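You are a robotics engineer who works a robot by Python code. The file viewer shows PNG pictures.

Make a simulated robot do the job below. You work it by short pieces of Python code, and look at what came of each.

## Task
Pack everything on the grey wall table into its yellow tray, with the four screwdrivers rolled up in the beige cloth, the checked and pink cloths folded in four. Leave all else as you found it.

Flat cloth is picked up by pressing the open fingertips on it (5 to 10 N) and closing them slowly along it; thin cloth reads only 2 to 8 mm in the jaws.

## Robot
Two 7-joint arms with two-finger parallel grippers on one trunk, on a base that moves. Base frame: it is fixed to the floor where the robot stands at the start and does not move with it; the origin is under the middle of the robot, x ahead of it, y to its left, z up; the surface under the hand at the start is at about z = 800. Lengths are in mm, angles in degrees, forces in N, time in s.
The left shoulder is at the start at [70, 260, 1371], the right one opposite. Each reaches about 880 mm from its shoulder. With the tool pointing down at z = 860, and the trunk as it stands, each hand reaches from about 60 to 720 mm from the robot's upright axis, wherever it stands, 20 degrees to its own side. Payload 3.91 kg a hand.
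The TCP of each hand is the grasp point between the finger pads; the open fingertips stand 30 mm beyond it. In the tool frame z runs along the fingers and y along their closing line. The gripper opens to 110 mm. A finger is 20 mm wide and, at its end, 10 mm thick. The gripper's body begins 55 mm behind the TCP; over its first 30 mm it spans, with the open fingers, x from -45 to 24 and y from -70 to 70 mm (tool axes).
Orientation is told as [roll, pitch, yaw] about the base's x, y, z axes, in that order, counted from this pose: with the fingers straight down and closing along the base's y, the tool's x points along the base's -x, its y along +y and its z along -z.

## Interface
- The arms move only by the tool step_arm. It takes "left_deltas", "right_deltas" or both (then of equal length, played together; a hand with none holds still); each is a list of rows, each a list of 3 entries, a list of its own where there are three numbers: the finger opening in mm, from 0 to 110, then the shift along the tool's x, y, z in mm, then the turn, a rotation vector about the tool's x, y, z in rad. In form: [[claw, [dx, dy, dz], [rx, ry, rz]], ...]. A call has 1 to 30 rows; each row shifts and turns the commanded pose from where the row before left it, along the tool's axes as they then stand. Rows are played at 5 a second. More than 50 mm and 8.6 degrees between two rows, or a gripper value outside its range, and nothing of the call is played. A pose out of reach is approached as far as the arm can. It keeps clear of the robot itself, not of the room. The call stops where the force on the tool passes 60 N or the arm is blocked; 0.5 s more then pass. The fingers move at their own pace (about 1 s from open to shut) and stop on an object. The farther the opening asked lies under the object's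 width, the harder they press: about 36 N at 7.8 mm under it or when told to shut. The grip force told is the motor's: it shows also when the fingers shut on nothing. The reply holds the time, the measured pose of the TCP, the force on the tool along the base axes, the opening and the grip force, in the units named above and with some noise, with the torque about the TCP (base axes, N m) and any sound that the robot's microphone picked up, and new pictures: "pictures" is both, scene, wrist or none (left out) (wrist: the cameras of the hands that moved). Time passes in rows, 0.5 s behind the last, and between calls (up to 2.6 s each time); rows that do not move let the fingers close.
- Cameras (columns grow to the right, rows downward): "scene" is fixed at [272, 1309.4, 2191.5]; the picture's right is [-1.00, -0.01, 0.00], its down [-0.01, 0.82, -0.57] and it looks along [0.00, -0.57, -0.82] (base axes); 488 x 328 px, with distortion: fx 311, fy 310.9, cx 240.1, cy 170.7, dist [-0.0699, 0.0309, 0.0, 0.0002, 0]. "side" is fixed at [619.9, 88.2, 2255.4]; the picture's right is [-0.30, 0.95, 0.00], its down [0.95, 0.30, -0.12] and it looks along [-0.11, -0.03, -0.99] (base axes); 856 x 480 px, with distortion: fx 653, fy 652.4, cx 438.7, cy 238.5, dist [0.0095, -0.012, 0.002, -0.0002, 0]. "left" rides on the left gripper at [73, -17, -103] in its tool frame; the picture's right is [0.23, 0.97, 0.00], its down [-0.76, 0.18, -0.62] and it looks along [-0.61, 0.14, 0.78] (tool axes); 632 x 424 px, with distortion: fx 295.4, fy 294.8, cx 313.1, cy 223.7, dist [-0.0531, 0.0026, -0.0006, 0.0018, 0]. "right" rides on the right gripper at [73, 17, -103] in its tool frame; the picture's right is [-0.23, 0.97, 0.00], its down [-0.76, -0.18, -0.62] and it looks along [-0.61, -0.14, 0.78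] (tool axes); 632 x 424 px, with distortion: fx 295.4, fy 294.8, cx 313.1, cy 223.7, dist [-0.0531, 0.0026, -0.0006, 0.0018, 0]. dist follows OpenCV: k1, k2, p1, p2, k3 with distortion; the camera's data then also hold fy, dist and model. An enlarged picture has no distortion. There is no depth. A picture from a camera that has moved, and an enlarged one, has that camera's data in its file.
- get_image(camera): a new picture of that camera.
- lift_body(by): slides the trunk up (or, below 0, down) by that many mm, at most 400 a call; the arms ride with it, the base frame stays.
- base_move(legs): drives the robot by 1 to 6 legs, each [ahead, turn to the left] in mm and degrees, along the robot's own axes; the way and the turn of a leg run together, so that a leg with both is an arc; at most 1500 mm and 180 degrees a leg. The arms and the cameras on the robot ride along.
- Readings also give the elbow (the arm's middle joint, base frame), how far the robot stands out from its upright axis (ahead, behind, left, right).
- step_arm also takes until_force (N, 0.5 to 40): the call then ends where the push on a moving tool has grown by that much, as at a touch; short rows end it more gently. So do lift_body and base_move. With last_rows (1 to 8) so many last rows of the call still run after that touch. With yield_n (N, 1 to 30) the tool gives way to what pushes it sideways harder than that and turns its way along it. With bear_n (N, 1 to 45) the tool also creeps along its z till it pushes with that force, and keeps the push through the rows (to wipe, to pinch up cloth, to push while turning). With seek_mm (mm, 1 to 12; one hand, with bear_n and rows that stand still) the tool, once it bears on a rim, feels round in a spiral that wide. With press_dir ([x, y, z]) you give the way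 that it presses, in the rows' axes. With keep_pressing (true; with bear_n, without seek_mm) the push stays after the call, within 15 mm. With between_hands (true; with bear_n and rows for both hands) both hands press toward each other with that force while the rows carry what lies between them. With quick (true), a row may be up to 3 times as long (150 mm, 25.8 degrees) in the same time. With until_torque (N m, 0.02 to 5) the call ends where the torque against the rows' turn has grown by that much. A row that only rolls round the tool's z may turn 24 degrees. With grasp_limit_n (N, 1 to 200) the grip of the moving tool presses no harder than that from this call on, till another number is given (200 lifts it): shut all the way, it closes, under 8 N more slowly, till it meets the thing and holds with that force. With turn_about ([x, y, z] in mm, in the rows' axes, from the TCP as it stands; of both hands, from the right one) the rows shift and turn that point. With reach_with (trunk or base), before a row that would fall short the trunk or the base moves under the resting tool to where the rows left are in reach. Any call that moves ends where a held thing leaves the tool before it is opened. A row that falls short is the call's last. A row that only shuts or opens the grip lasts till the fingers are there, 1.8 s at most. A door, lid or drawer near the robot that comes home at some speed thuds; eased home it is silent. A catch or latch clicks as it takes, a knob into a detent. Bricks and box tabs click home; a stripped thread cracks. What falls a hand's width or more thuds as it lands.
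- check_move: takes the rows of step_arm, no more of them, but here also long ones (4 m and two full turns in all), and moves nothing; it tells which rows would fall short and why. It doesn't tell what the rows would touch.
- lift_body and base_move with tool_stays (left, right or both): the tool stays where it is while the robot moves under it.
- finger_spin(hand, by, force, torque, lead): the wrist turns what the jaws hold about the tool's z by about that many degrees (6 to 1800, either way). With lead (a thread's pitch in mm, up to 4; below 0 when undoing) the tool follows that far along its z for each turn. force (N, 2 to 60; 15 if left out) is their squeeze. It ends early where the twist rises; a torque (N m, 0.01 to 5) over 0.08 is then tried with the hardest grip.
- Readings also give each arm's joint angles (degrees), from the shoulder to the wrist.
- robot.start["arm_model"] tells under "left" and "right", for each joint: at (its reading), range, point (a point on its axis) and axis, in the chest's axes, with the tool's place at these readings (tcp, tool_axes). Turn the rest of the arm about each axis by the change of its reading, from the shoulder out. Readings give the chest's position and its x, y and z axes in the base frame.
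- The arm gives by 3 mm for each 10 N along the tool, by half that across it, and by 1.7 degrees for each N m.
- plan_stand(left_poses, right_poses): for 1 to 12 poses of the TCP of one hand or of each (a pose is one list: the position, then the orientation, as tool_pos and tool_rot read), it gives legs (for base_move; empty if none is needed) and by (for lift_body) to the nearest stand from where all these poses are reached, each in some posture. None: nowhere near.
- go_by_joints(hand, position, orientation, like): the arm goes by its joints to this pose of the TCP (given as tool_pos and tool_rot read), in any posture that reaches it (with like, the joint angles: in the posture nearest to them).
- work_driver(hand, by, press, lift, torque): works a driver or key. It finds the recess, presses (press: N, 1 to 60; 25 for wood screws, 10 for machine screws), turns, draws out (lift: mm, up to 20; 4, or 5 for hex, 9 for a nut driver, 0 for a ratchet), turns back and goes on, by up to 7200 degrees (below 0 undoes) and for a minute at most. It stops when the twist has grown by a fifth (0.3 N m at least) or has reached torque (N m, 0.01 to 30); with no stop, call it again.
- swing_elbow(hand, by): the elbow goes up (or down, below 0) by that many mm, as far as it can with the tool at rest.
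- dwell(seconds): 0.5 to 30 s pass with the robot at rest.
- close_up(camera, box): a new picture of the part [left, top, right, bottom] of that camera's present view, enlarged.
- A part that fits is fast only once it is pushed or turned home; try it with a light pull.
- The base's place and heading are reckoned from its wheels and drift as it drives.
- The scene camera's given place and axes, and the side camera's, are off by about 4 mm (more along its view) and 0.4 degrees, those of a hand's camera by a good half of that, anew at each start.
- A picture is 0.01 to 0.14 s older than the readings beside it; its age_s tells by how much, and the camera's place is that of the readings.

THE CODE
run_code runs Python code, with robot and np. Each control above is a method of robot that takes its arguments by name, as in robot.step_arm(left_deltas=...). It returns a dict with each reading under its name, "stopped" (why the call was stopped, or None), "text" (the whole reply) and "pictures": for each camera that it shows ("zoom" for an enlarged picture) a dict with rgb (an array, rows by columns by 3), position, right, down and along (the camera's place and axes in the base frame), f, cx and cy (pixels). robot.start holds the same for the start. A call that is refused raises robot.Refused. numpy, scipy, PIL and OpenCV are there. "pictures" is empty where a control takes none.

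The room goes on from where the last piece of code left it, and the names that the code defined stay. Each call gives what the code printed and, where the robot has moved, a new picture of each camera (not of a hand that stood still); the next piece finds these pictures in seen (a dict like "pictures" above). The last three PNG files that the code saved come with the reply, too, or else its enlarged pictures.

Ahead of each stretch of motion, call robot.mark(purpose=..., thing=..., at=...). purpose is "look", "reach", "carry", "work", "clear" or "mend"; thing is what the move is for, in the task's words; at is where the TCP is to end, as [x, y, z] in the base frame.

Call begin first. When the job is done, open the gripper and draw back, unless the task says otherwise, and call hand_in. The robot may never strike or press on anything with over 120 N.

Request:
begin()

```text
The code runs in /workdir/runs/start0.
t: 0.0
left_tool_pos: [524.8, 110.5, 921.9]
left_tool_rot: [0.0, 0.1, 0.0]
left_force: [0.0, 0.0, 0.0]
left_wrist_torque: [0.0, 0.0, 0.0]
left_gripper_width: 110.2
left_grasp_force: 0.0
left_joint angles: [22.1, -7.0, -17.0, 86.9, 0.4, -110.1, 18.0]
left_elbow: [239.0, 205.0, 1035.0]
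right_tool_pos: [550.1, -327.5, 1010.7]
right_tool_rot: [0.0, 0.0, 0.0]
right_force: [0.0, 0.0, 0.0]
right_wrist_torque: [0.0, 0.0, 0.0]
right_gripper_width: 110.2
right_grasp_force: 0.1
right_joint angles: [88.8, 38.6, -108.3, 87.8, -70.9, -0.2, 139.2]
right_elbow: [384.0, -473.0, 1355.0]
trunk travel left (down, up): [-881.0, 59.0]
robot x, y, heading: [-0.2, 4.6, 0.0]
stands out: [610.0, 280.0, 320.0, 550.0]
chest position: [0.2, -0.2, 1370.7]
chest axes: [[1.0, 0.0, -0.0002], [0.0, 1.0, 0.0002], [0.0002, -0.0002, 1.0]]
at 0 s; pictures: scene, right, left, side
```

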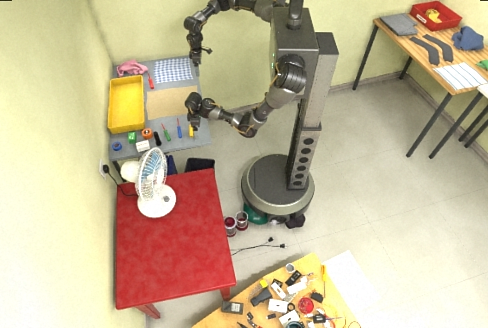

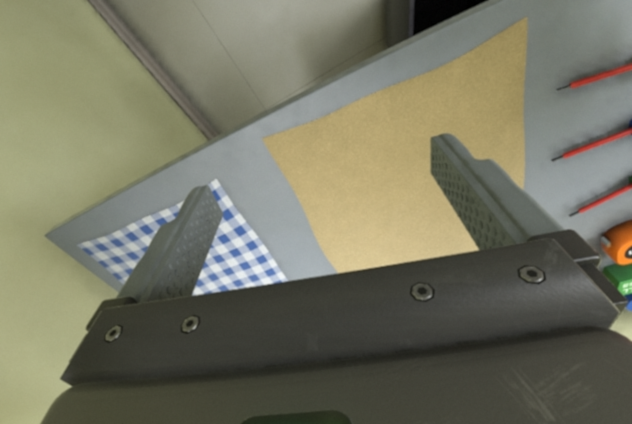

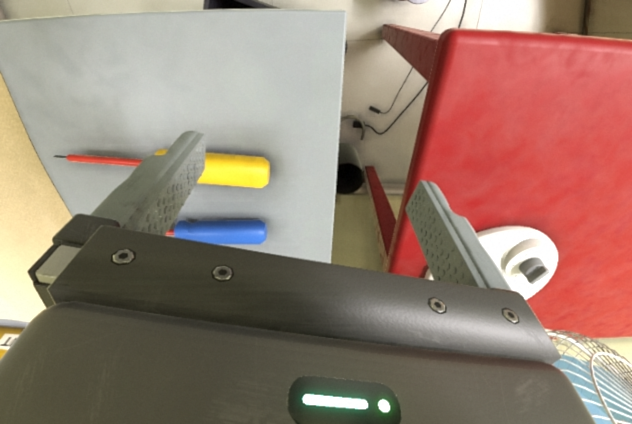

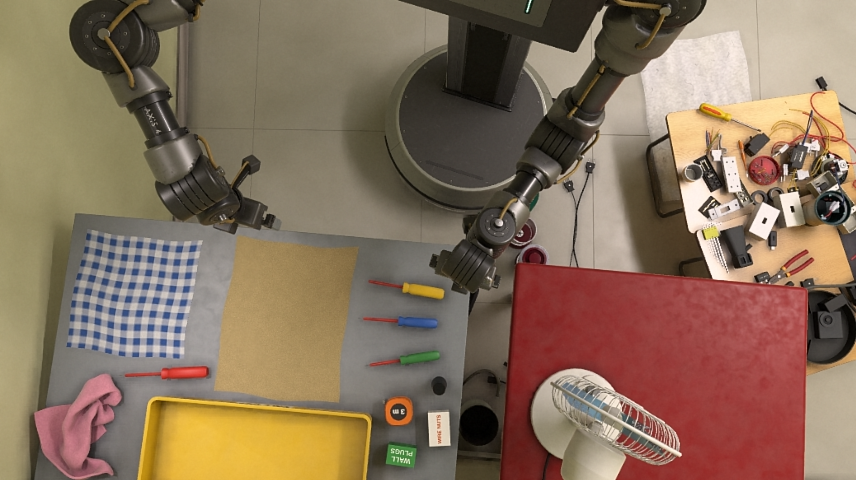

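```python
print(robot.start.keys())
for k,v in robot.start['pictures'].items():
    print(k,{a:(b if a!='rgb' else b.shape) for a,b in v.items()})
print(robot.start['arm_model'])
r=robot.close_up(camera='side',box=[20,190,500,480])
print(r['text'])
r2=robot.close_up(camera='scene',box=[90,40,240,190])
```

```text
dict_keys(['stopped', 'text', 't', 'left_tool_pos', 'left_tool_rot', 'left_force', 'left_wrist_torque', 'left_gripper_width', 'left_grasp_force', 'left_joint angles', 'left_elbow', 'right_tool_pos', 'right_tool_rot', 'right_force', 'right_wrist_torque', 'right_gripper_width', 'right_grasp_force', 'right_joint angles', 'right_elbow', 'trunk travel left (down, up)', 'robot x, y, heading', 'stands out', 'chest position', 'chest axes', 'pictures', 'arm_model'])
scene {'position': array([ 272. , 1309.4, 2191.5]), 'right': array([-1.    , -0.0064,  0.    ]), 'down': array([-0.0052,  0.819 , -0.5737]), 'along': array([ 0.0037, -0.5737, -0.819 ]), 'f': 311.0, 'cx': 240.1, 'cy': 170.7, 'fy': 310.9, 'dist': array([-0.0699,  0.0309,  0.    ,  0.0002,  0.    ]), 'model': 'radial', 'age_s': 0.104, 'rgb': (328, 488, 3)}
right {'position': array([ 477.3, -310.3, 1112.9]), 'right': array([ 0.2271,  0.9739, -0.0014]), 'down': array([ 0.7617, -0.1767,  0.6234]), 'along': array([ 0.6069, -0.1426, -0.7819]), 'f': 295.4, 'cx': 313.1, 'cy': 223.7, 'fy': 294.8, 'dist': array([-0.0531,  0.0026, -0.0006,  0.0018,  0.    ]), 'model': 'radial', 'age_s': 0.026, 'rgb': (424, 632, 3)}
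left {'position': array([ 453. ,   93.4, 1024.5]), 'right': array([-2.267e-01,  9.740e-01, -2.000e-04]), 'down': array([0.7625, 0.1776, 0.6221]), 'along': array([ 0.606 ,  0.1409, -0.7829]), 'f': 295.4, 'cx': 313.1, 'cy': 223.7, 'fy': 294.8, 'dist': array([-0.0531,  0.0026, -0.0006,  0.0018,  0.    ]), 'model': 'radial', 'age_s': 0.051, 'rgb': (424, 632, 3)}
side {'position': array([ 619.9,   88.2, 2255.4]), 'right': array([-0.2985,  0.9544,  0.    ]), 'down': array([ 0.9481,  0.2965, -0.115 ]), 'along': array([-0.1097, -0.0343, -0.9934]), 'f': 653.0, 'cx': 438.7, 'cy': 238.5, 'fy': 652.4, 'dist': array([ 0.0095, -0.012 ,  0.002 , -0.0002,  0.    ]), 'model': 'radial', 'age_s': 0.047, 'rgb': (480, 856, 3)}
{'left': {'at': [22.14, -6.99, -17.0, 86.87, 0.38, -110.1, 17.98], 'range': [[-66.0, 170.0], [-23.0, 147.0], [-147.0, 147.0], [2.0, 144.0], [-84.0, 84.0], [-115.0, 115.0], [-172.0, 172.0]], 'point': [[69.7, 188.0, 0.1], [69.7, 260.4, 0.0], [112.2, 246.5, -104.3], [238.4, 205.3, -335.6], [455.4, 133.3, -285.2], [524.7, 110.8, -258.6], [524.6, 110.8, -313.6]], 'axis': [[0.0, -1.0, 0.0002], [0.9262, 0.0001, 0.377], [-0.3742, 0.1218, 0.9193], [-0.3146, -0.9492, -0.0023], [-0.326, 0.1057, 0.9394], [-0.3087, -0.9512, -0.0001], [0.0009, -0.0004, 1.0]], 'slides': [False, False, False, False, False, False, False], 'tcp': [524.5, 110.8, -448.6], 'tool_axes': [[-1.0, 0.0001, 0.0009], [0.0001, 1.0, 0.0004], [-0.0009, 0.0004, -1.0]]}, 'right': {'at': [88.82, 38.64, -108.35, 87.77, -70.91, -0.22, 139.21], 'range': [[-66.0, 170.0], [-23.0, 147.0], [-147.0, 147.0], [2.0, 144.0], [-84.0, 84.0], [-115.0, 115.0], [-172.0, 172.0]], 'point': [[69.7, -187.6, 0.1], [69.7, -259.9, 0.1], [158.4, -330.8, -1.7], [383.4, -473.3, -16.0], [549.9, -327.2, -92.1], [549.7, -327.1, -169.6], [549.7, -327.1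, -224.6]], 'axis': [[0.0, -1.0, 0.0002], [-0.0205, -0.0002, -0.9998], [0.7809, -0.6245, -0.0159], [0.216, 0.246, 0.9449], [0.7575, -0.6528, -0.0032], [0.6528, 0.7575, -0.0002], [0.0003, -0.0006, -1.0]], 'slides': [False, False, False, False, False, False, False], 'tcp': [549.7, -327.2, -359.6], 'tool_axes': [[-1.0, -0.0006, -0.0003], [-0.0006, 1.0, -0.0006], [0.0003, -0.0006, -1.0]]}}
1.65 times; it has an f, cx and cy of its own
at 0 s; pictures: 002_zoom.png, 003_zoom.png
```

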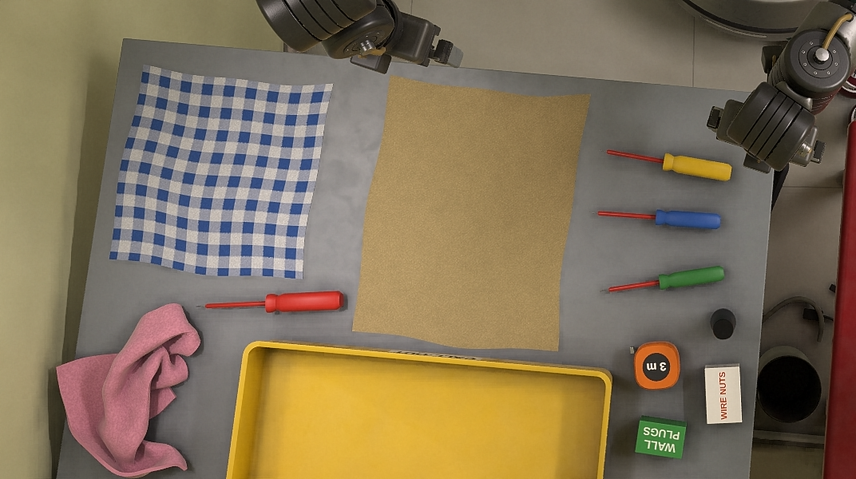

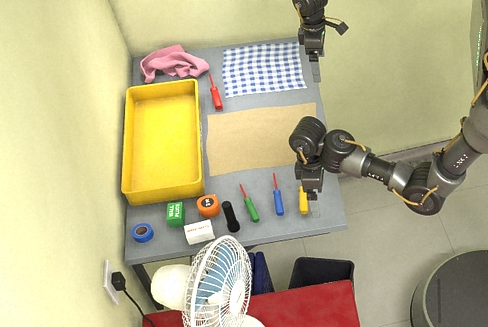

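```python
from PIL import Image
import cv2
def zoom(cam,box,name=None,scale=1):
    r=robot.close_up(camera=cam,box=box)
    p=r['pictures']['zoom']
    if name:
        im=Image.fromarray(p['rgb'])
        if scale!=1: im=im.resize((int(im.width*scale),int(im.height*scale)),Image.LANCZOS)
        im.save(name)
    return p
z1=zoom('scene',[105,115,185,168],'a.png',2)
z2=zoom('scene',[105,50,185,103],'b.png',2)
z3=zoom('side',[330,350,500,480],'c.png',1.3)
for z in (z1,z2,z3): print({a:(b if a!='rgb' else b.shape) for a,b in z.items()})
```

```text
{'position': array([ 272. , 1309.4, 2191.5]), 'right': array([-1.    , -0.0064,  0.    ]), 'down': array([-0.0052,  0.819 , -0.5737]), 'along': array([ 0.0037, -0.5737, -0.819 ]), 'f': 1852.9, 'cx': 816.7, 'cy': 340.2, 'age_s': 0.104, 'rgb': (327, 488, 3)}
{'position': array([ 272. , 1309.4, 2191.5]), 'right': array([-1.    , -0.0064,  0.    ]), 'down': array([-0.0052,  0.819 , -0.5737]), 'along': array([ 0.0037, -0.5737, -0.819 ]), 'f': 1837.2, 'cx': 815.5, 'cy': 729.0, 'age_s': 0.104, 'rgb': (327, 488, 3)}
{'position': array([ 619.9,   88.2, 2255.4]), 'right': array([-0.2985,  0.9544,  0.    ]), 'down': array([ 0.9481,  0.2965, -0.115 ]), 'along': array([-0.1097, -0.0343, -0.9934]), 'f': 2415.5, 'cx': 515.3, 'cy': -412.1, 'age_s': 0.047, 'rgb': (479, 856, 3)}
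at 0 s; pictures: a.png, b.png, c.png
```

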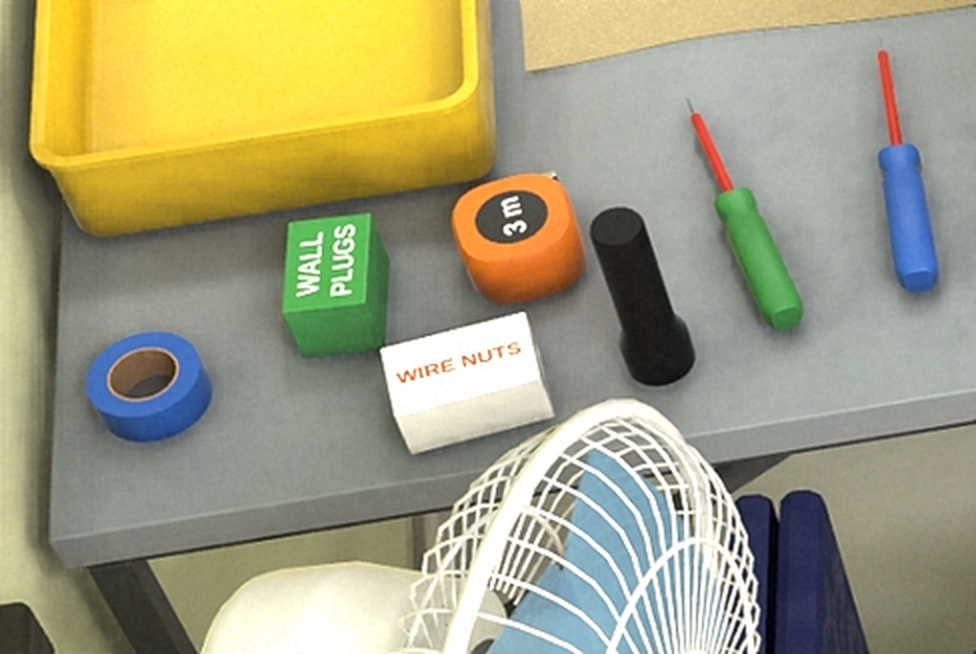

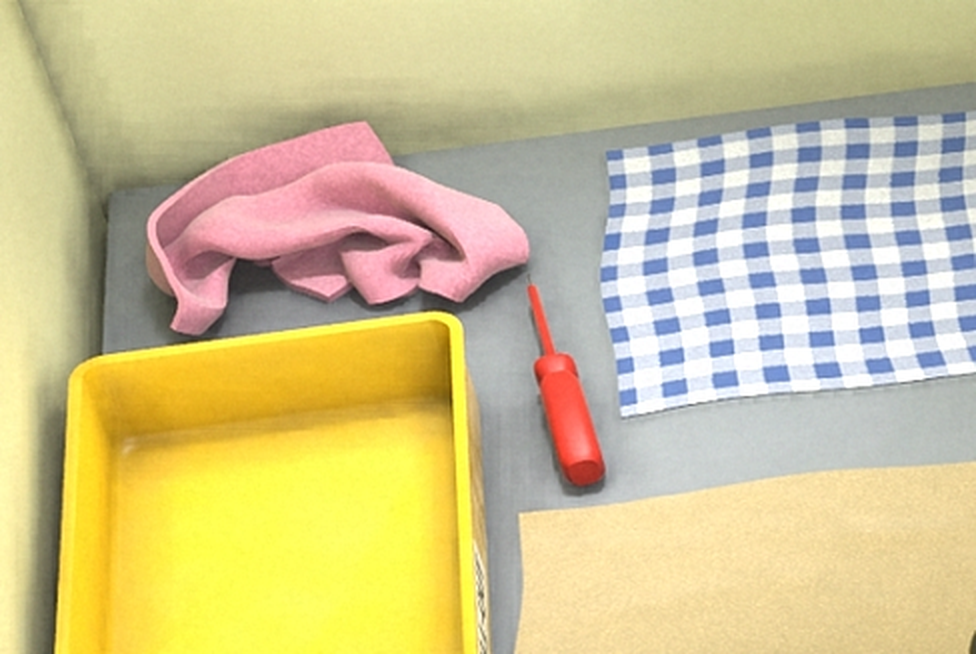

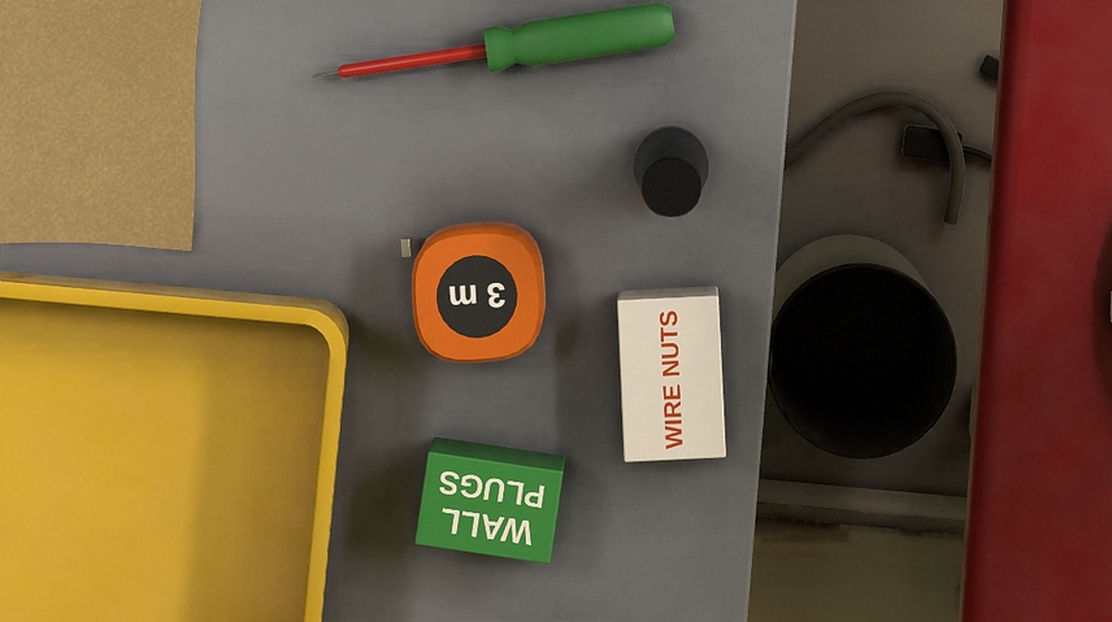

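```python
from PIL import ImageDraw
from scipy.spatial.transform import Rotation as Rot
def ray(p,u,v):
    f=p['f']; fy=p.get('fy',f)
    if 'dist' in p and p['dist'] is not None:
        K=np.array([[f,0,p['cx']],[0,fy,p['cy']],[0,0,1]])
        xy=cv2.undistortPoints(np.array([[[u,v]]],float),K,np.array(p['dist'],float))[0,0]
    else:
        xy=np.array([(u-p['cx'])/f,(v-p['cy'])/fy])
    d=xy[0]*np.array(p['right'])+xy[1]*np.array(p['down'])+np.array(p['along'])
    return np.array(p['position'],float),d/np.linalg.norm(d)
def onz(p,u,v,z):
    o,d=ray(p,u,v); return o+d*(z-o[2])/d[2]
def proj(p,P):
    P=np.atleast_2d(np.array(P,float))-np.array(p['position'])
    R=np.array([p['right'],p['down'],p['along']])
    c=P@R.T
    x=c[:,0]/c[:,2]; y=c[:,1]/c[:,2]
    if 'dist' in p and p['dist'] is not None:
        k1,k2,p1,p2,k3=p['dist']; r2=x*x+y*y
        g=1+k1*r2+k2*r2**2+k3*r2**3
        x,y=x*g+2*p1*x*y+p2*(r2+2*x*x), y*g+p1*(r2+2*y*y)+2*p2*x*y
    return np.stack([p['f']*x+p['cx'],p.get('fy',p['f'])*y+p['cy']],1)
def tri(*obs):
    A=np.zeros((3,3));b=np.zeros(3);rs=[]
    for p,u,v in obs:
        o,d=ray(p,u,v);M=np.eye(3)-np.outer(d,d);A+=M;b+=M@o;rs.append((o,d))
    X=np.linalg.solve(A,b)
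    return X.round(1),[round(float(np.linalg.norm(np.cross(X-o,d))),1) for o,d in rs]
def ortho(p,z,x0,x1,y0,y1,s=1.0,name=None,grid=50):
    # picture: right=+y, down=+x
    ys=np.arange(y0,y1,1/s); xs=np.arange(x0,x1,1/s)
    Y,X=np.meshgrid(ys,xs)
    uv=proj(p,np.stack([X.ravel(),Y.ravel(),np.full(X.size,z)],1)).astype(np.float32)
    im=cv2.remap(p['rgb'],uv[:,0].reshape(X.shape),uv[:,1].reshape(X.shape),cv2.INTER_CUBIC)
    I=Image.fromarray(im)
    if grid:
        d=ImageDraw.Draw(I,'RGBA')
        for y in range(int(np.ceil(y0/grid)*grid),int(y1),grid):
            d.line([((y-y0)*s,0),((y-y0)*s,I.height)],fill=(0,255,255,70)); d.text(((y-y0)*s+2,2),str(y),fill=(255,255,255,255))
        for x in range(int(np.ceil(x0/grid)*grid),int(x1),grid):
            d.line([(0,(x-x0)*s),(I.width,(x-x0)*s)],fill=(0,255,255,70)); d.text((2,(x-x0)*s+2),str(x),fill=(255,255,255,255))
    if name: I.save(name)
    return I
S0=robot.start['pictures']
side=S0['side'];scene=S0['scene']
# table height via triangulation
print('beige corner', tri((z3,192/1.3,250/1.3),(z1,528/2,70/2)))
print('green tip', tri((z3,314/1.3,76/1.3),(z1,688/2,99/2)))
print('torch top', tri((z3,670/1.3,187/1.3),(z1,616/2,227/2)))
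print('tape top', tri((z3,477/1.3,296/1.3),(z1,508/2,217/2)))
for a,b in [((618,299),(526,312)),((719,295),(540,380)),((726,458),(393,414)),((625,462),(381,347))]:
    print('nuts',tri((z3,a[0]/1.3,a[1]/1.3),(z1,b[0]/2,b[1]/2)))
for a,b in [((430,452),(371,214)),((564,472),(367,299)),((550,563),(282,310)),((416,544),(289,222))]:
    print('plugs',tri((z3,a[0]/1.3,a[1]/1.3),(z1,b[0]/2,b[1]/2)))
zs=zoom('side',[20,190,500,480])
ortho(zs,800,380,1250,-900,250,1.1,'a.png')
zc=zoom('scene',[90,40,240,190])
ortho(zc,800,380,1250,-900,250,1.1,'b.png')
```

```text
beige corner (array([865.2, -64.7, 782.2]), [4.1, 4.1])
green tip (array([773.5, -34.7, 792.2]), [3.2, 3.2])
torch top (array([763.3, 133.2, 880.5]), [3.0, 3.0])
tape top (array([842.3,  67.2, 814.3]), [2.5, 2.5])
nuts (array([824. , 127.7, 812.5]), [3.5, 3.5])
nuts (array([809.2, 170.6, 812.5]), [3.1, 3.1])
nuts (array([875.1, 194.3, 815.3]), [3.6, 3.6])
nuts (array([890.1, 151.8, 814.2]), [3.9, 3.9])
plugs (array([911.4,  67.6, 816.4]), [4.0, 4.0])
plugs (array([900.6, 126.9, 820.7]), [4.4, 4.4])
plugs (array([940.5, 133. , 819.5]), [3.8, 3.8])
plugs (array([950.7,  73.9, 817.2]), [4.0, 4.0])
at 0 s; pictures: a.png, b.png
```

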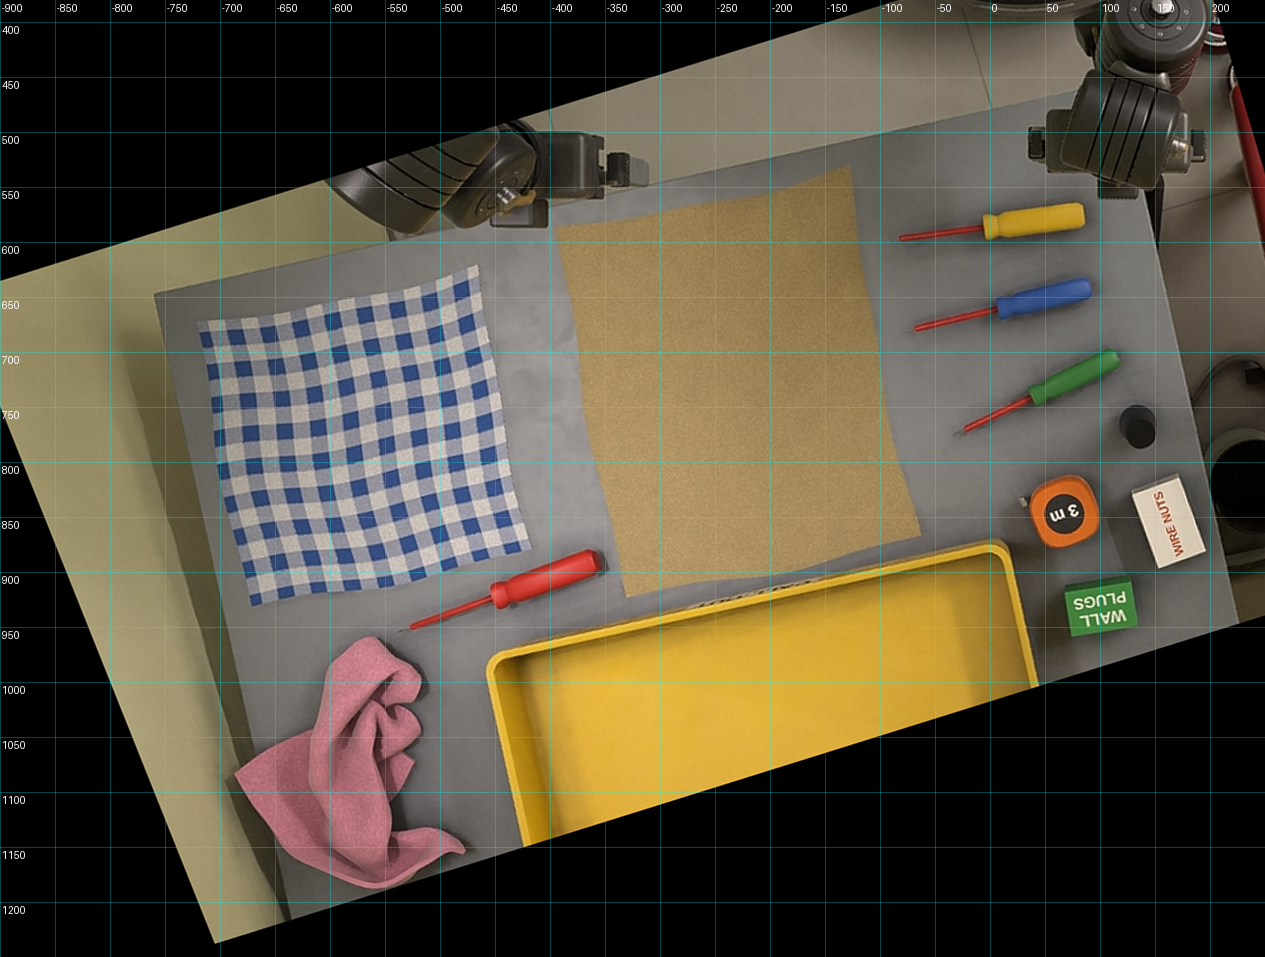

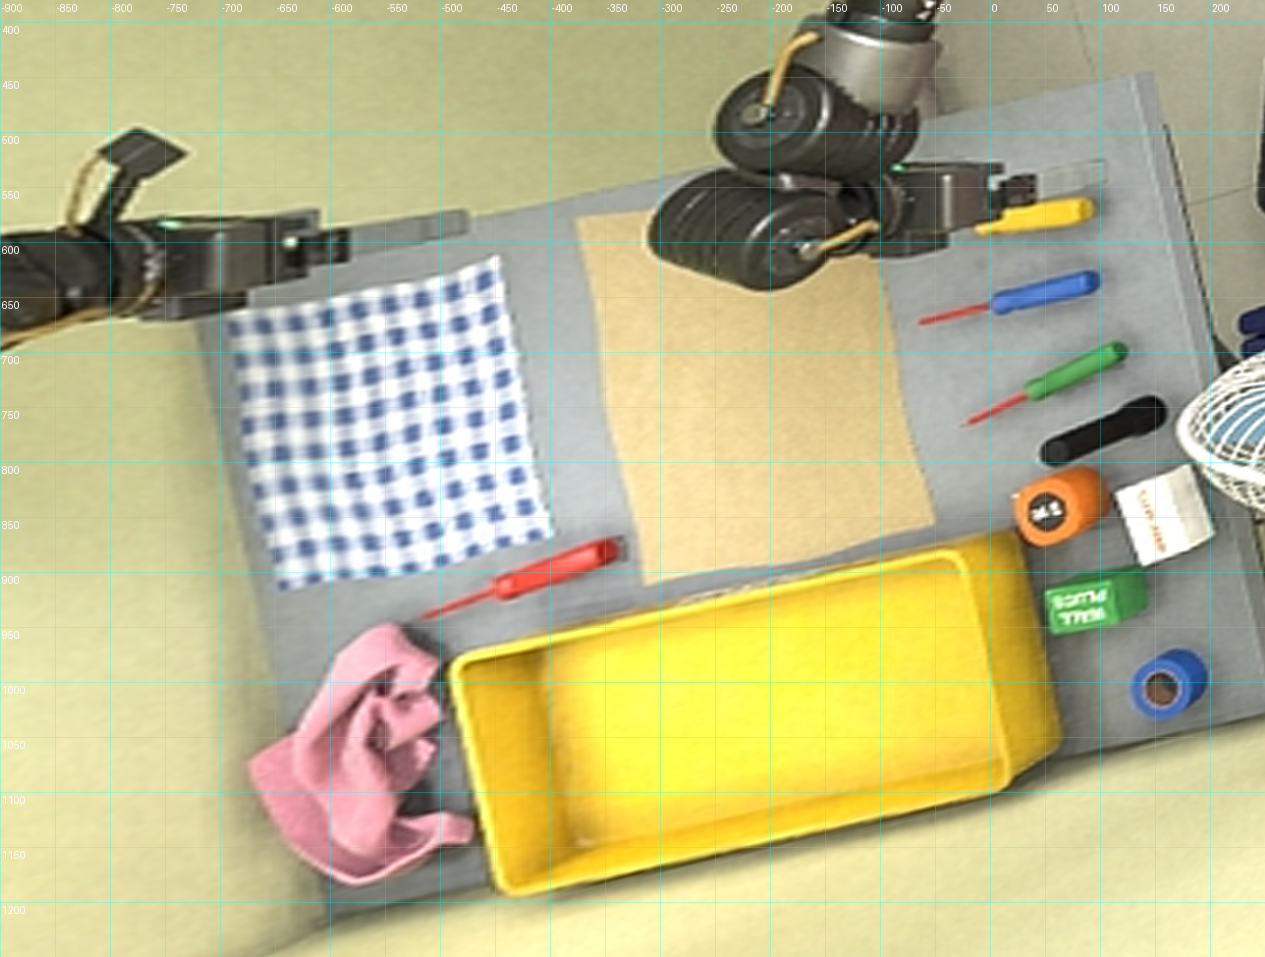

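```python
def grid_img(p,name,scale=2,step=50):
    im=Image.fromarray(p['rgb']);im=im.resize((int(im.width*scale),int(im.height*scale)),Image.LANCZOS);im.save(name)
ortho(S0['right'],785,480,950,-780,100,1.4,'a.png')
ortho(S0['left'],785,420,720,-170,200,2.5,'b.png')
ortho(zs,785,420,950,-780,200,1.4,'c.png')
```

```text
at 0 s; pictures: a.png, b.png, c.png
```

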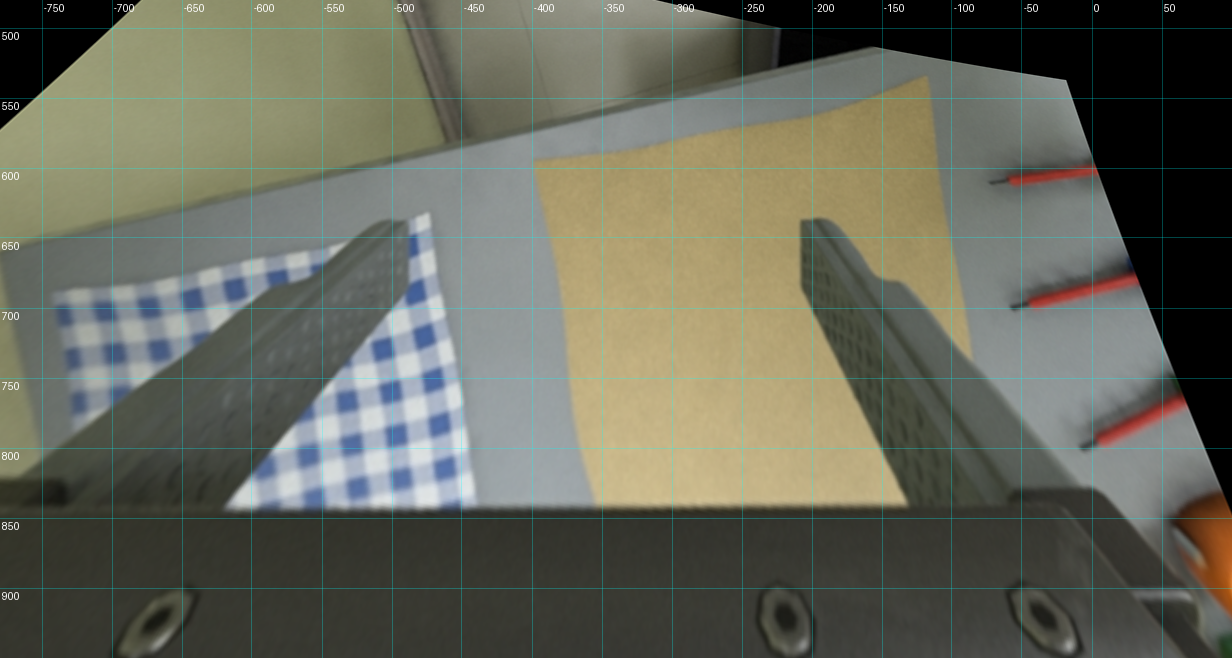

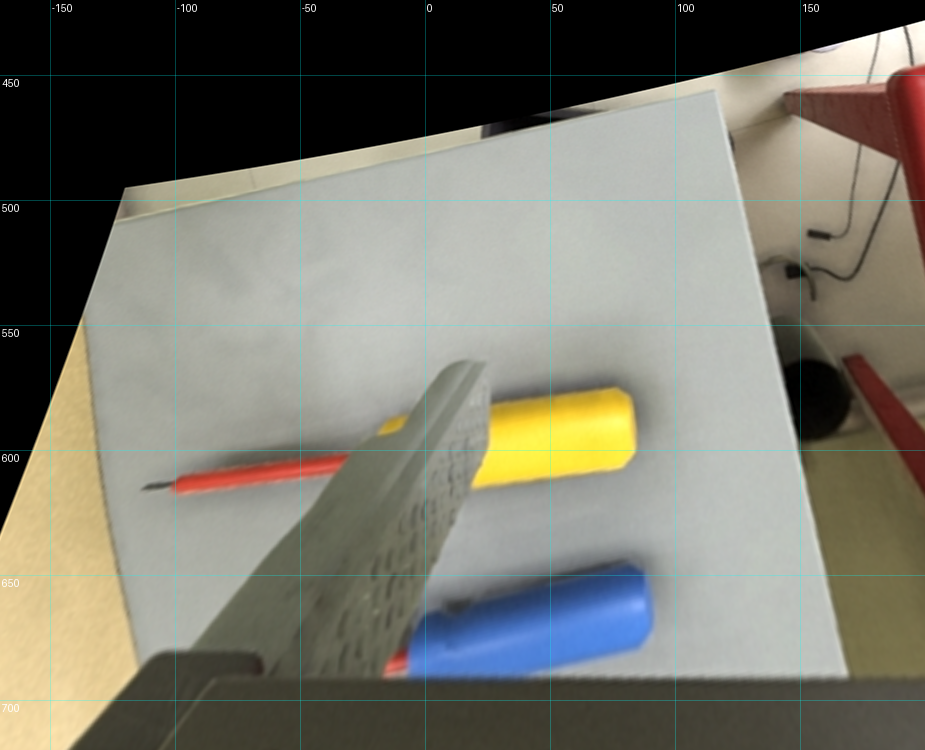

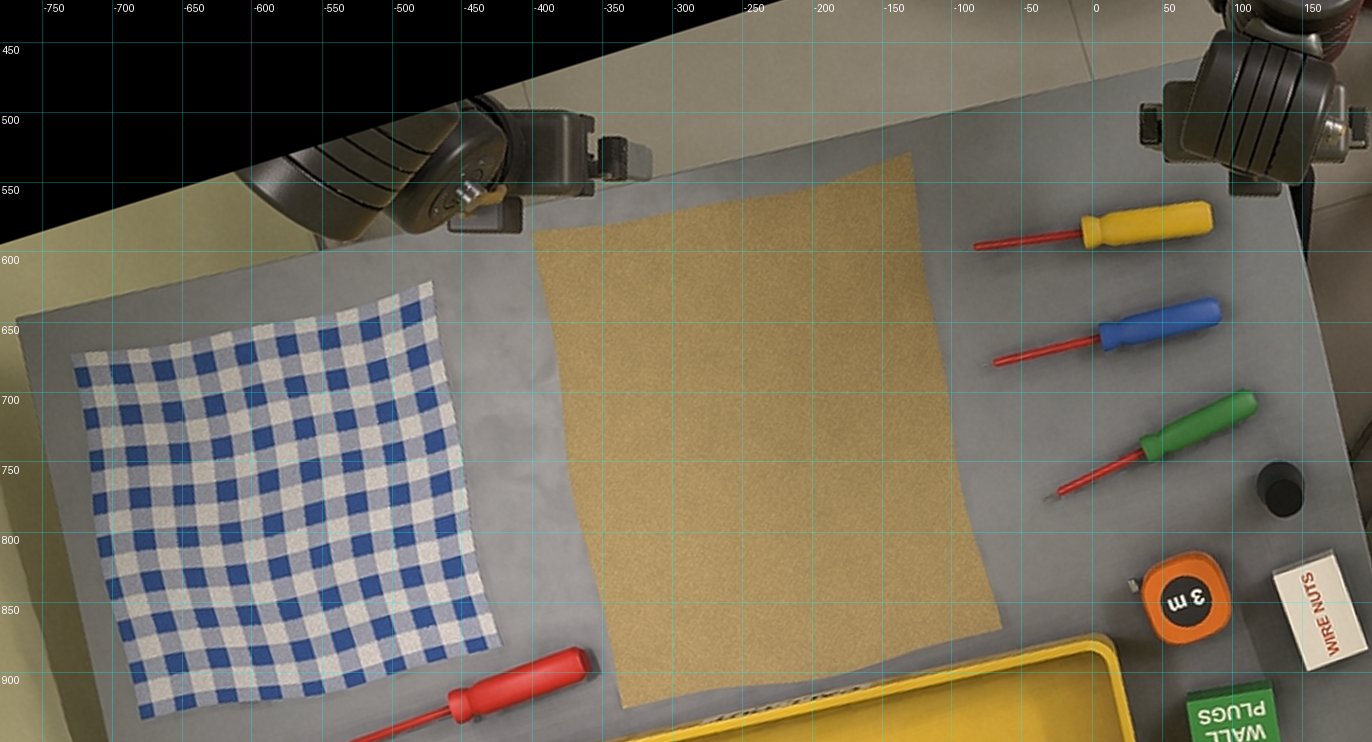

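```python
from scipy.optimize import least_squares
def o2P(u,v,z,x0,y0,s): return np.array([x0+v/s,y0+u/s,z])
obs=[]
def add(cam,spec,d):
    for k,(u,v) in d.items():
        P=o2P(u,v,*spec); o=np.array(S0[cam]['position']); dd=P-o; obs.append((cam,k,dd/np.linalg.norm(dd)))
add('right',(785,480,-780,1.4),dict(bNL=(928,76),bNR=(535,160),cNL=(430,212),cNR=(54,292),y=(1010,181),b=(1030,304),g=(1097,440)))
add('left',(785,420,-170,2.5),dict(y=(172,486),tc=(716,90)))
add('side',(785,420,-780,1.4),dict(bNL=(911,152),bNR=(532,230),cNL=(432,281),cNR=(71,354),y=(975,246),b=(995,362),g=(1059,493),bFL=(1001,628),bFR=(623,708),cFL=(501,646),cFR=(141,720)))
add('scene',(800,380,-900,1.1),dict(bNR=(576,217),bFL=(935,523),bFR=(644,585),cNL=(498,256),cFL=(554,535),cFR=(279,590),b=(921,322),g=(968,424),tc=(1131,73)))
def addpx(cam,p,k,u,v): obs.append((cam,k,ray(p,u,v)[1]))
ex={'torch':((670,187),(616,227)),'tape':((477,296),(508,217)),'n1':((618,299),(526,312)),'n2':((719,295),(540,380)),'n3':((726,458),(393,414)),'n4':((625,462),(381,347)),
'p1':((430,452),(371,214)),'p2':((564,472),(367,299)),'p3':((550,563),(282,310)),'p4':((416,544),(289,222))}
for k,(a,b) in ex.items():
    addpx('side',z3,k,a[0]/1.3,a[1]/1.3);addpx('scene',z1,k,b[0]/2,b[1]/2)
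names=sorted({o[1] for o in obs});cams=['side','scene','left','right']
flat=[n for n in names if n[0] in 'bc' and len(n)==3]+['tc']
def res(x):
    C=x[:24].reshape(4,6);zt=x[24];P=x[25:].reshape(-1,3);r=[]
    for cam,k,d in obs:
        i=cams.index(cam);o=np.array(S0[cam]['position'])+C[i,:3];dd=Rot.from_rotvec(C[i,3:]).apply(d)
        r+=list(np.cross(P[names.index(k)]-o,dd)/(1.5 if cam=='scene' else 1.0))
    for i in range(4):
        sp,sr=(4,0.4) if i<2 else (1.8,0.2)
        r+=list(C[i,:3]/sp)+list(C[i,3:]/np.radians(sr))
    for n in flat: r.append((P[names.index(n),2]-zt-(0 if n=='tc' else 1.5))/0.7)
    return np.array(r)
x0=np.concatenate([np.zeros(24),[790],np.tile([700,-200,790.],len(names))])
sol=least_squares(res,x0);C=sol.x[:24].reshape(4,6)
print('zt',sol.x[24],'cost',sol.cost);print(np.c_[C[:,:3],np.degrees(C[:,3:])].round(2))
for n,P in zip(names,sol.x[25:].reshape(-1,3)):print(n,P.round(1))
CORR={c:C[i] for i,c in enumerate(cams)}
def fix(p,cam):
    q=dict(p);c=CORR[cam];R=Rot.from_rotvec(c[3:])
    q['position']=np.array(p['position'])+c[:3]
    for k in('right','down','along'):q[k]=R.apply(p[k])
    return q
```

```text
zt 799.5708101675348 cost 6.41224177491704
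[[ 0.69 -0.42 -3.67  0.   -0.02  0.18]
 [ 0.17  1.63  1.45 -0.3  -0.14  0.18]
 [ 0.05  0.18  1.05 -0.03 -0.03  0.05]
 [-0.23 -0.43 -0.6   0.08 -0.01 -0.09]]
b [679.4 -66.1 811.2]
bFL [866.9 -62.6 801.1]
bFR [ 924.3 -329.   801.2]
bNL [ 531.6 -127.   801.1]
bNR [ 587.8 -393.7  801.1]
cFL [ 880.5 -414.7  801. ]
cFR [ 933.1 -668.4  801. ]
cNL [ 623.5 -464.6  801.1]
cNR [ 676.1 -718.6  801.2]
g [770.6 -21.4 810.7]
n1 [825.6 128.4 827.2]
n2 [810.8 170.7 826.5]
n3 [876.2 194.4 829.2]
n4 [891.1 152.5 828.8]
p1 [912.2  69.4 832.1]
p2 [901.7 128.  835.5]
p3 [940.9 134.1 834.3]
p4 [951.1  75.7 832.9]
tape [843.4  68.7 829.8]
tc [455.6 115.3 799.5]
torch [765.3 133.5 894.3]
y [597.9 -80.2 812.2]
at 0 s; pictures: none, as the robot has not moved
```

```python
def Z(cam,box):
    return fix(robot.close_up(camera=cam,box=box)['pictures']['zoom'],cam)
def sv(p,name,scale=2):
    im=Image.fromarray(p['rgb']);im.resize((int(im.width*scale),int(im.height*scale)),Image.LANCZOS).save(name)
zf=Z('scene',[130,110,330,260]);sv(zf,'a.png',2.4)
ortho(fix(side,'side'),0,-500,900,-1000,800,0.7,'b.png',grid=100)
ortho(zf,0,-500,900,-1000,800,0.7,'c.png',grid=100)
```

```text
at 0 s; pictures: a.png, b.png, c.png
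```

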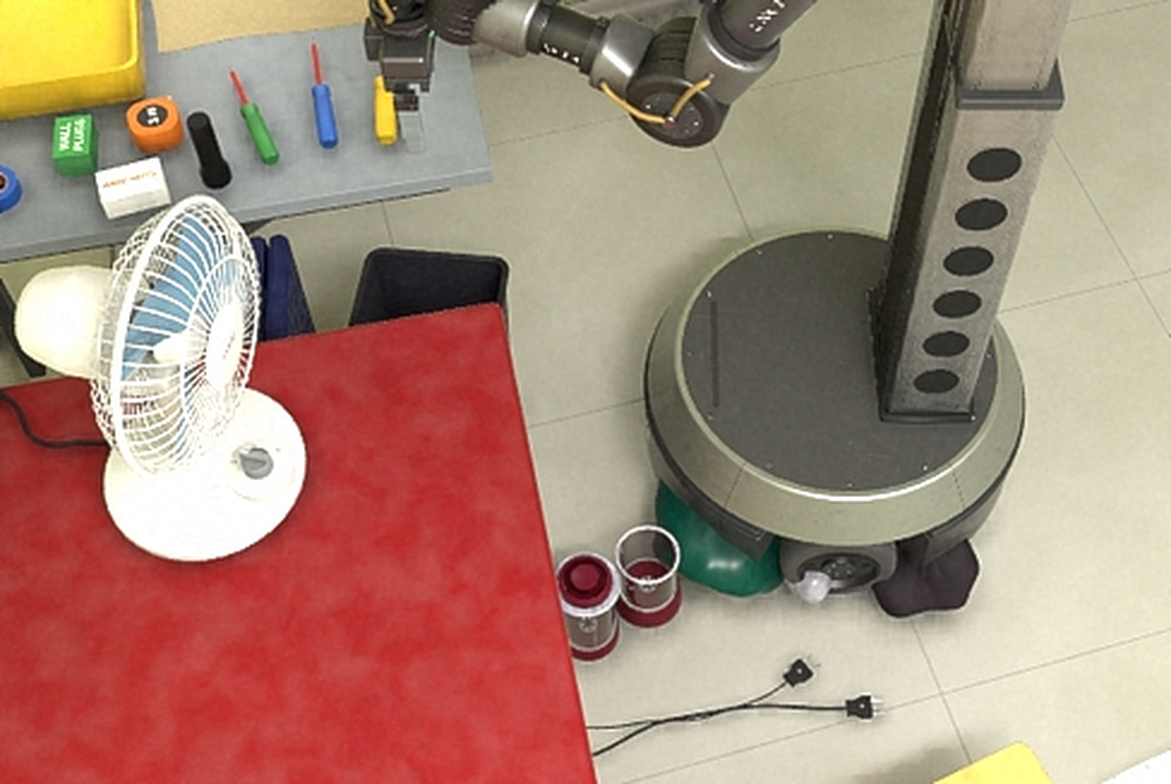

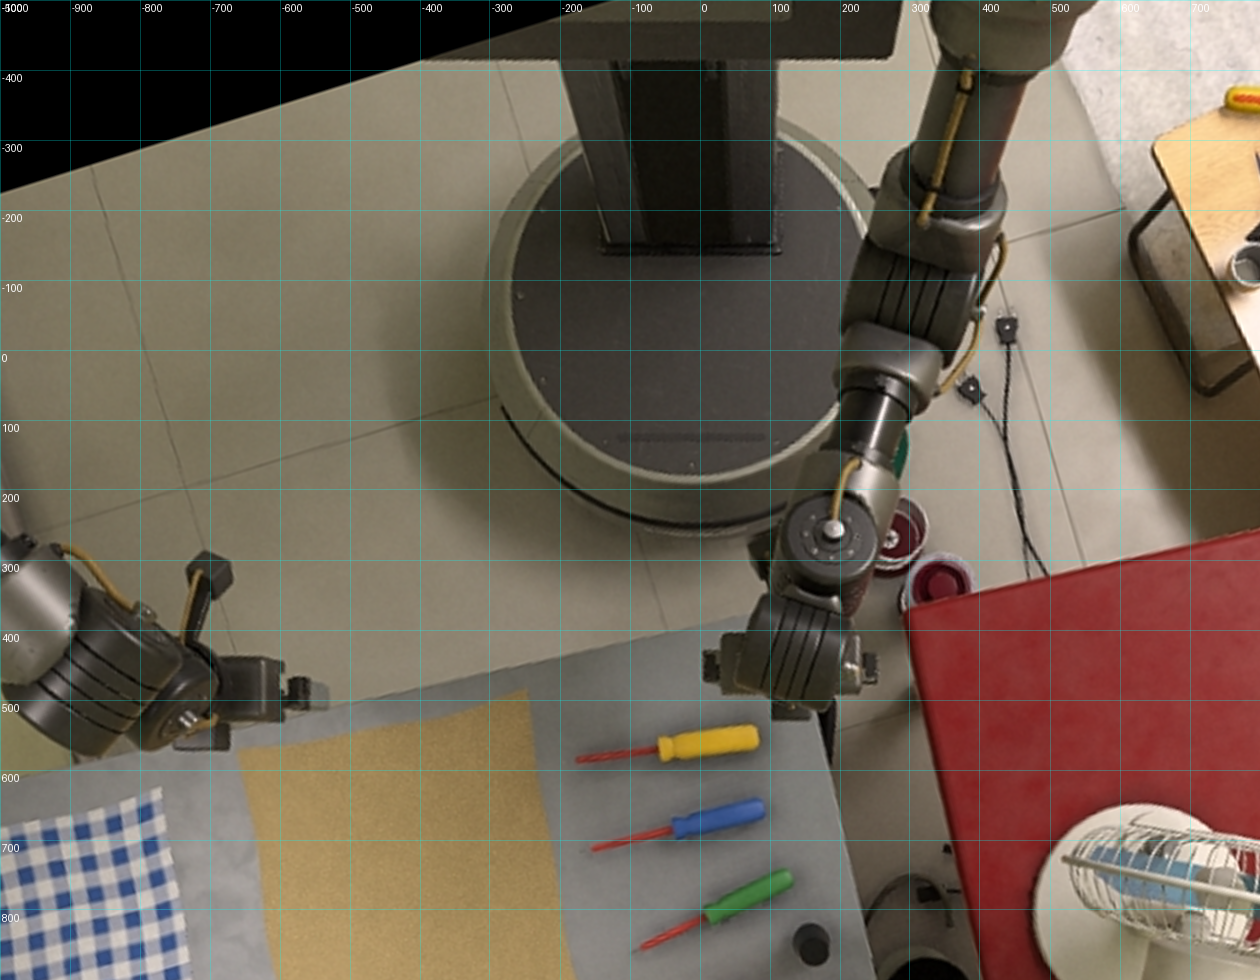

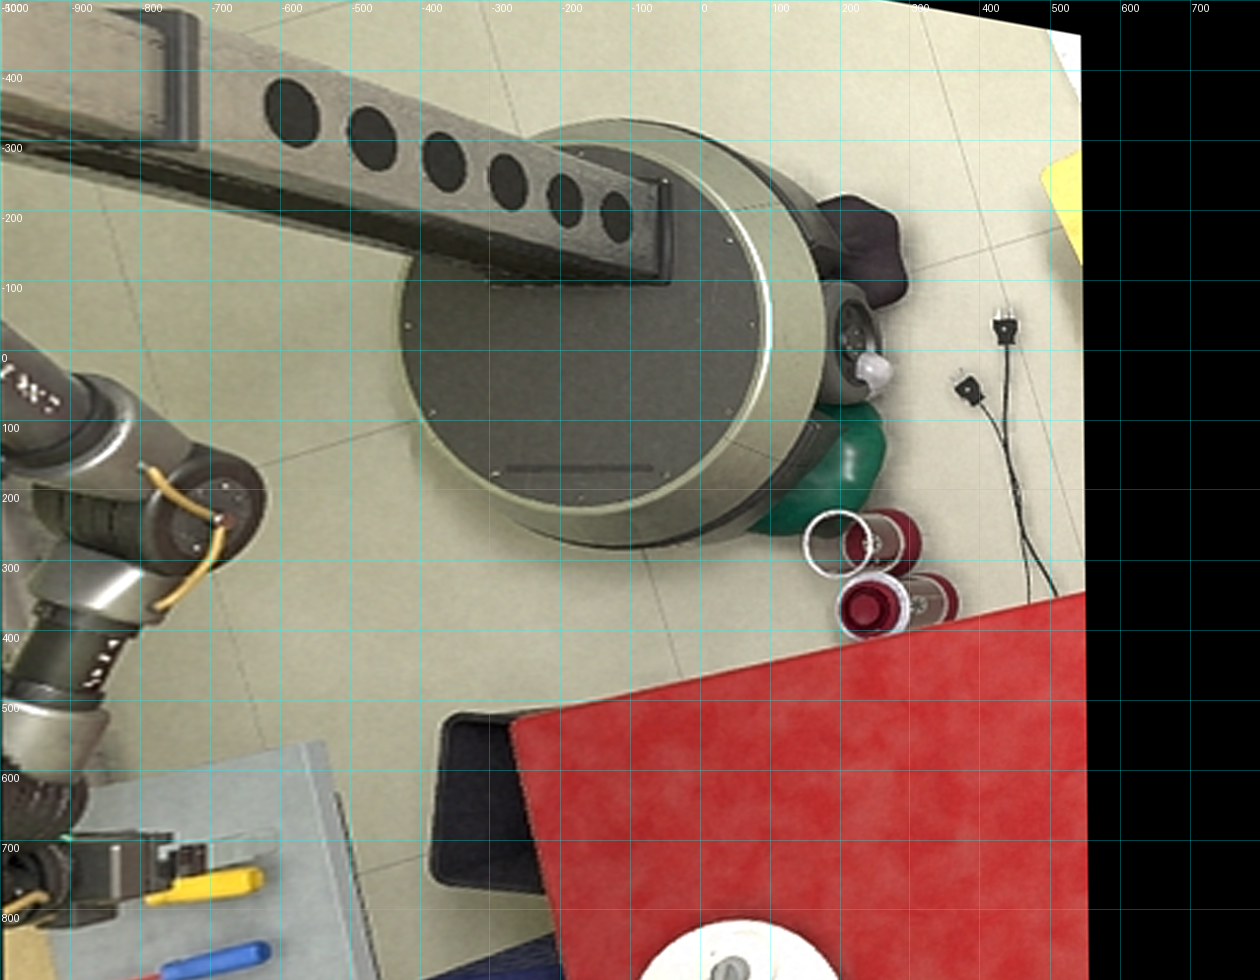

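```python
sideF=fix(side,'side');sceneF=fix(scene,'scene')
zsF=fix(zs,'side');zcF=fix(zc,'scene')
print('right near corner',onz(zsF,123,39,800), onz(fix(S0['right'],'right'),47,236,800))
TC=np.array([455.6,115.3,0]);pr=onz(zsF,123,39,800)
ang=np.arctan2(pr[0]-TC[0],-(pr[1]-TC[1]));print(np.degrees(ang))
U=np.array([np.cos(ang),np.sin(ang),0]);V=np.array([-np.sin(ang),np.cos(ang),0]);ZZ=np.array([0,0,1.])
RT=np.stack([U,V,ZZ],1)
def T2W(p): return TC+np.array(p,float)@RT.T
def W2T(P): return (np.array(P,float)-TC)@RT
def orthoT(p,z,u0,u1,v0,v1,s=1.0,name=None,grid=50,marks=()):
    # picture: up=+u (away from robot), left=+v
    us=u1-np.arange(0,(u1-u0)*s)/s; vs=v1-np.arange(0,(v1-v0)*s)/s
    Vv,Uu=np.meshgrid(vs,us)
    uv=proj(p,T2W(np.stack([Uu.ravel(),Vv.ravel(),np.full(Uu.size,z)],1))).astype(np.float32)
    im=cv2.remap(p['rgb'],uv[:,0].reshape(Uu.shape),uv[:,1].reshape(Uu.shape),cv2.INTER_CUBIC)
    I=Image.fromarray(im);d=ImageDraw.Draw(I,'RGBA')
    if grid:
        for v in range(int(np.ceil(v0/grid)*grid),int(v1)+1,grid):
            d.line([((v1-v)*s,0),((v1-v)*s,I.height)],fill=(0,255,255,60)); d.text(((v1-v)*s+2,2),str(v),fill=(255,255,255,255))
        for u in range(int(np.ceil(u0/grid)*grid),int(u1)+1,grid):
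            d.line([(0,(u1-u)*s),(I.width,(u1-u)*s)],fill=(0,255,255,60)); d.text((2,(u1-u)*s+2),str(u),fill=(255,255,255,255))
    for m in marks:
        x,y=(v1-m[1])*s,(u1-m[0])*s; d.ellipse([x-3,y-3,x+3,y+3],outline=(255,0,255,255))
    if name:I.save(name)
    return I
orthoT(zsF,800,-50,650,-950,50,1.4,'a.png')
orthoT(zcF,880,-50,650,-950,50,1.4,'b.png')
print('tray rim corners')
print(W2T(tri((zsF,247,347),(zcF,199,80))[0]),W2T(tri((zsF,607,374),(zcF,201,187))[0]))
print('robot',W2T([0,0,0]))
zp=Z('side',[25,360,145,480]);sv(zp,'c.png',1.5)
```

```text
right near corner [ 652.05878626 -757.75975587  800.        ] [ 652.4383721  -755.67233238  800.        ]
12.681654080881385
tray rim corners
[ 376.44167877 -650.20347007  850.4       ] [ 382.0006034  -192.76456884  831.6       ]
robot [-469.79783757  -12.46763056    0.        ]
at 0 s; pictures: a.png, b.png, c.png
```

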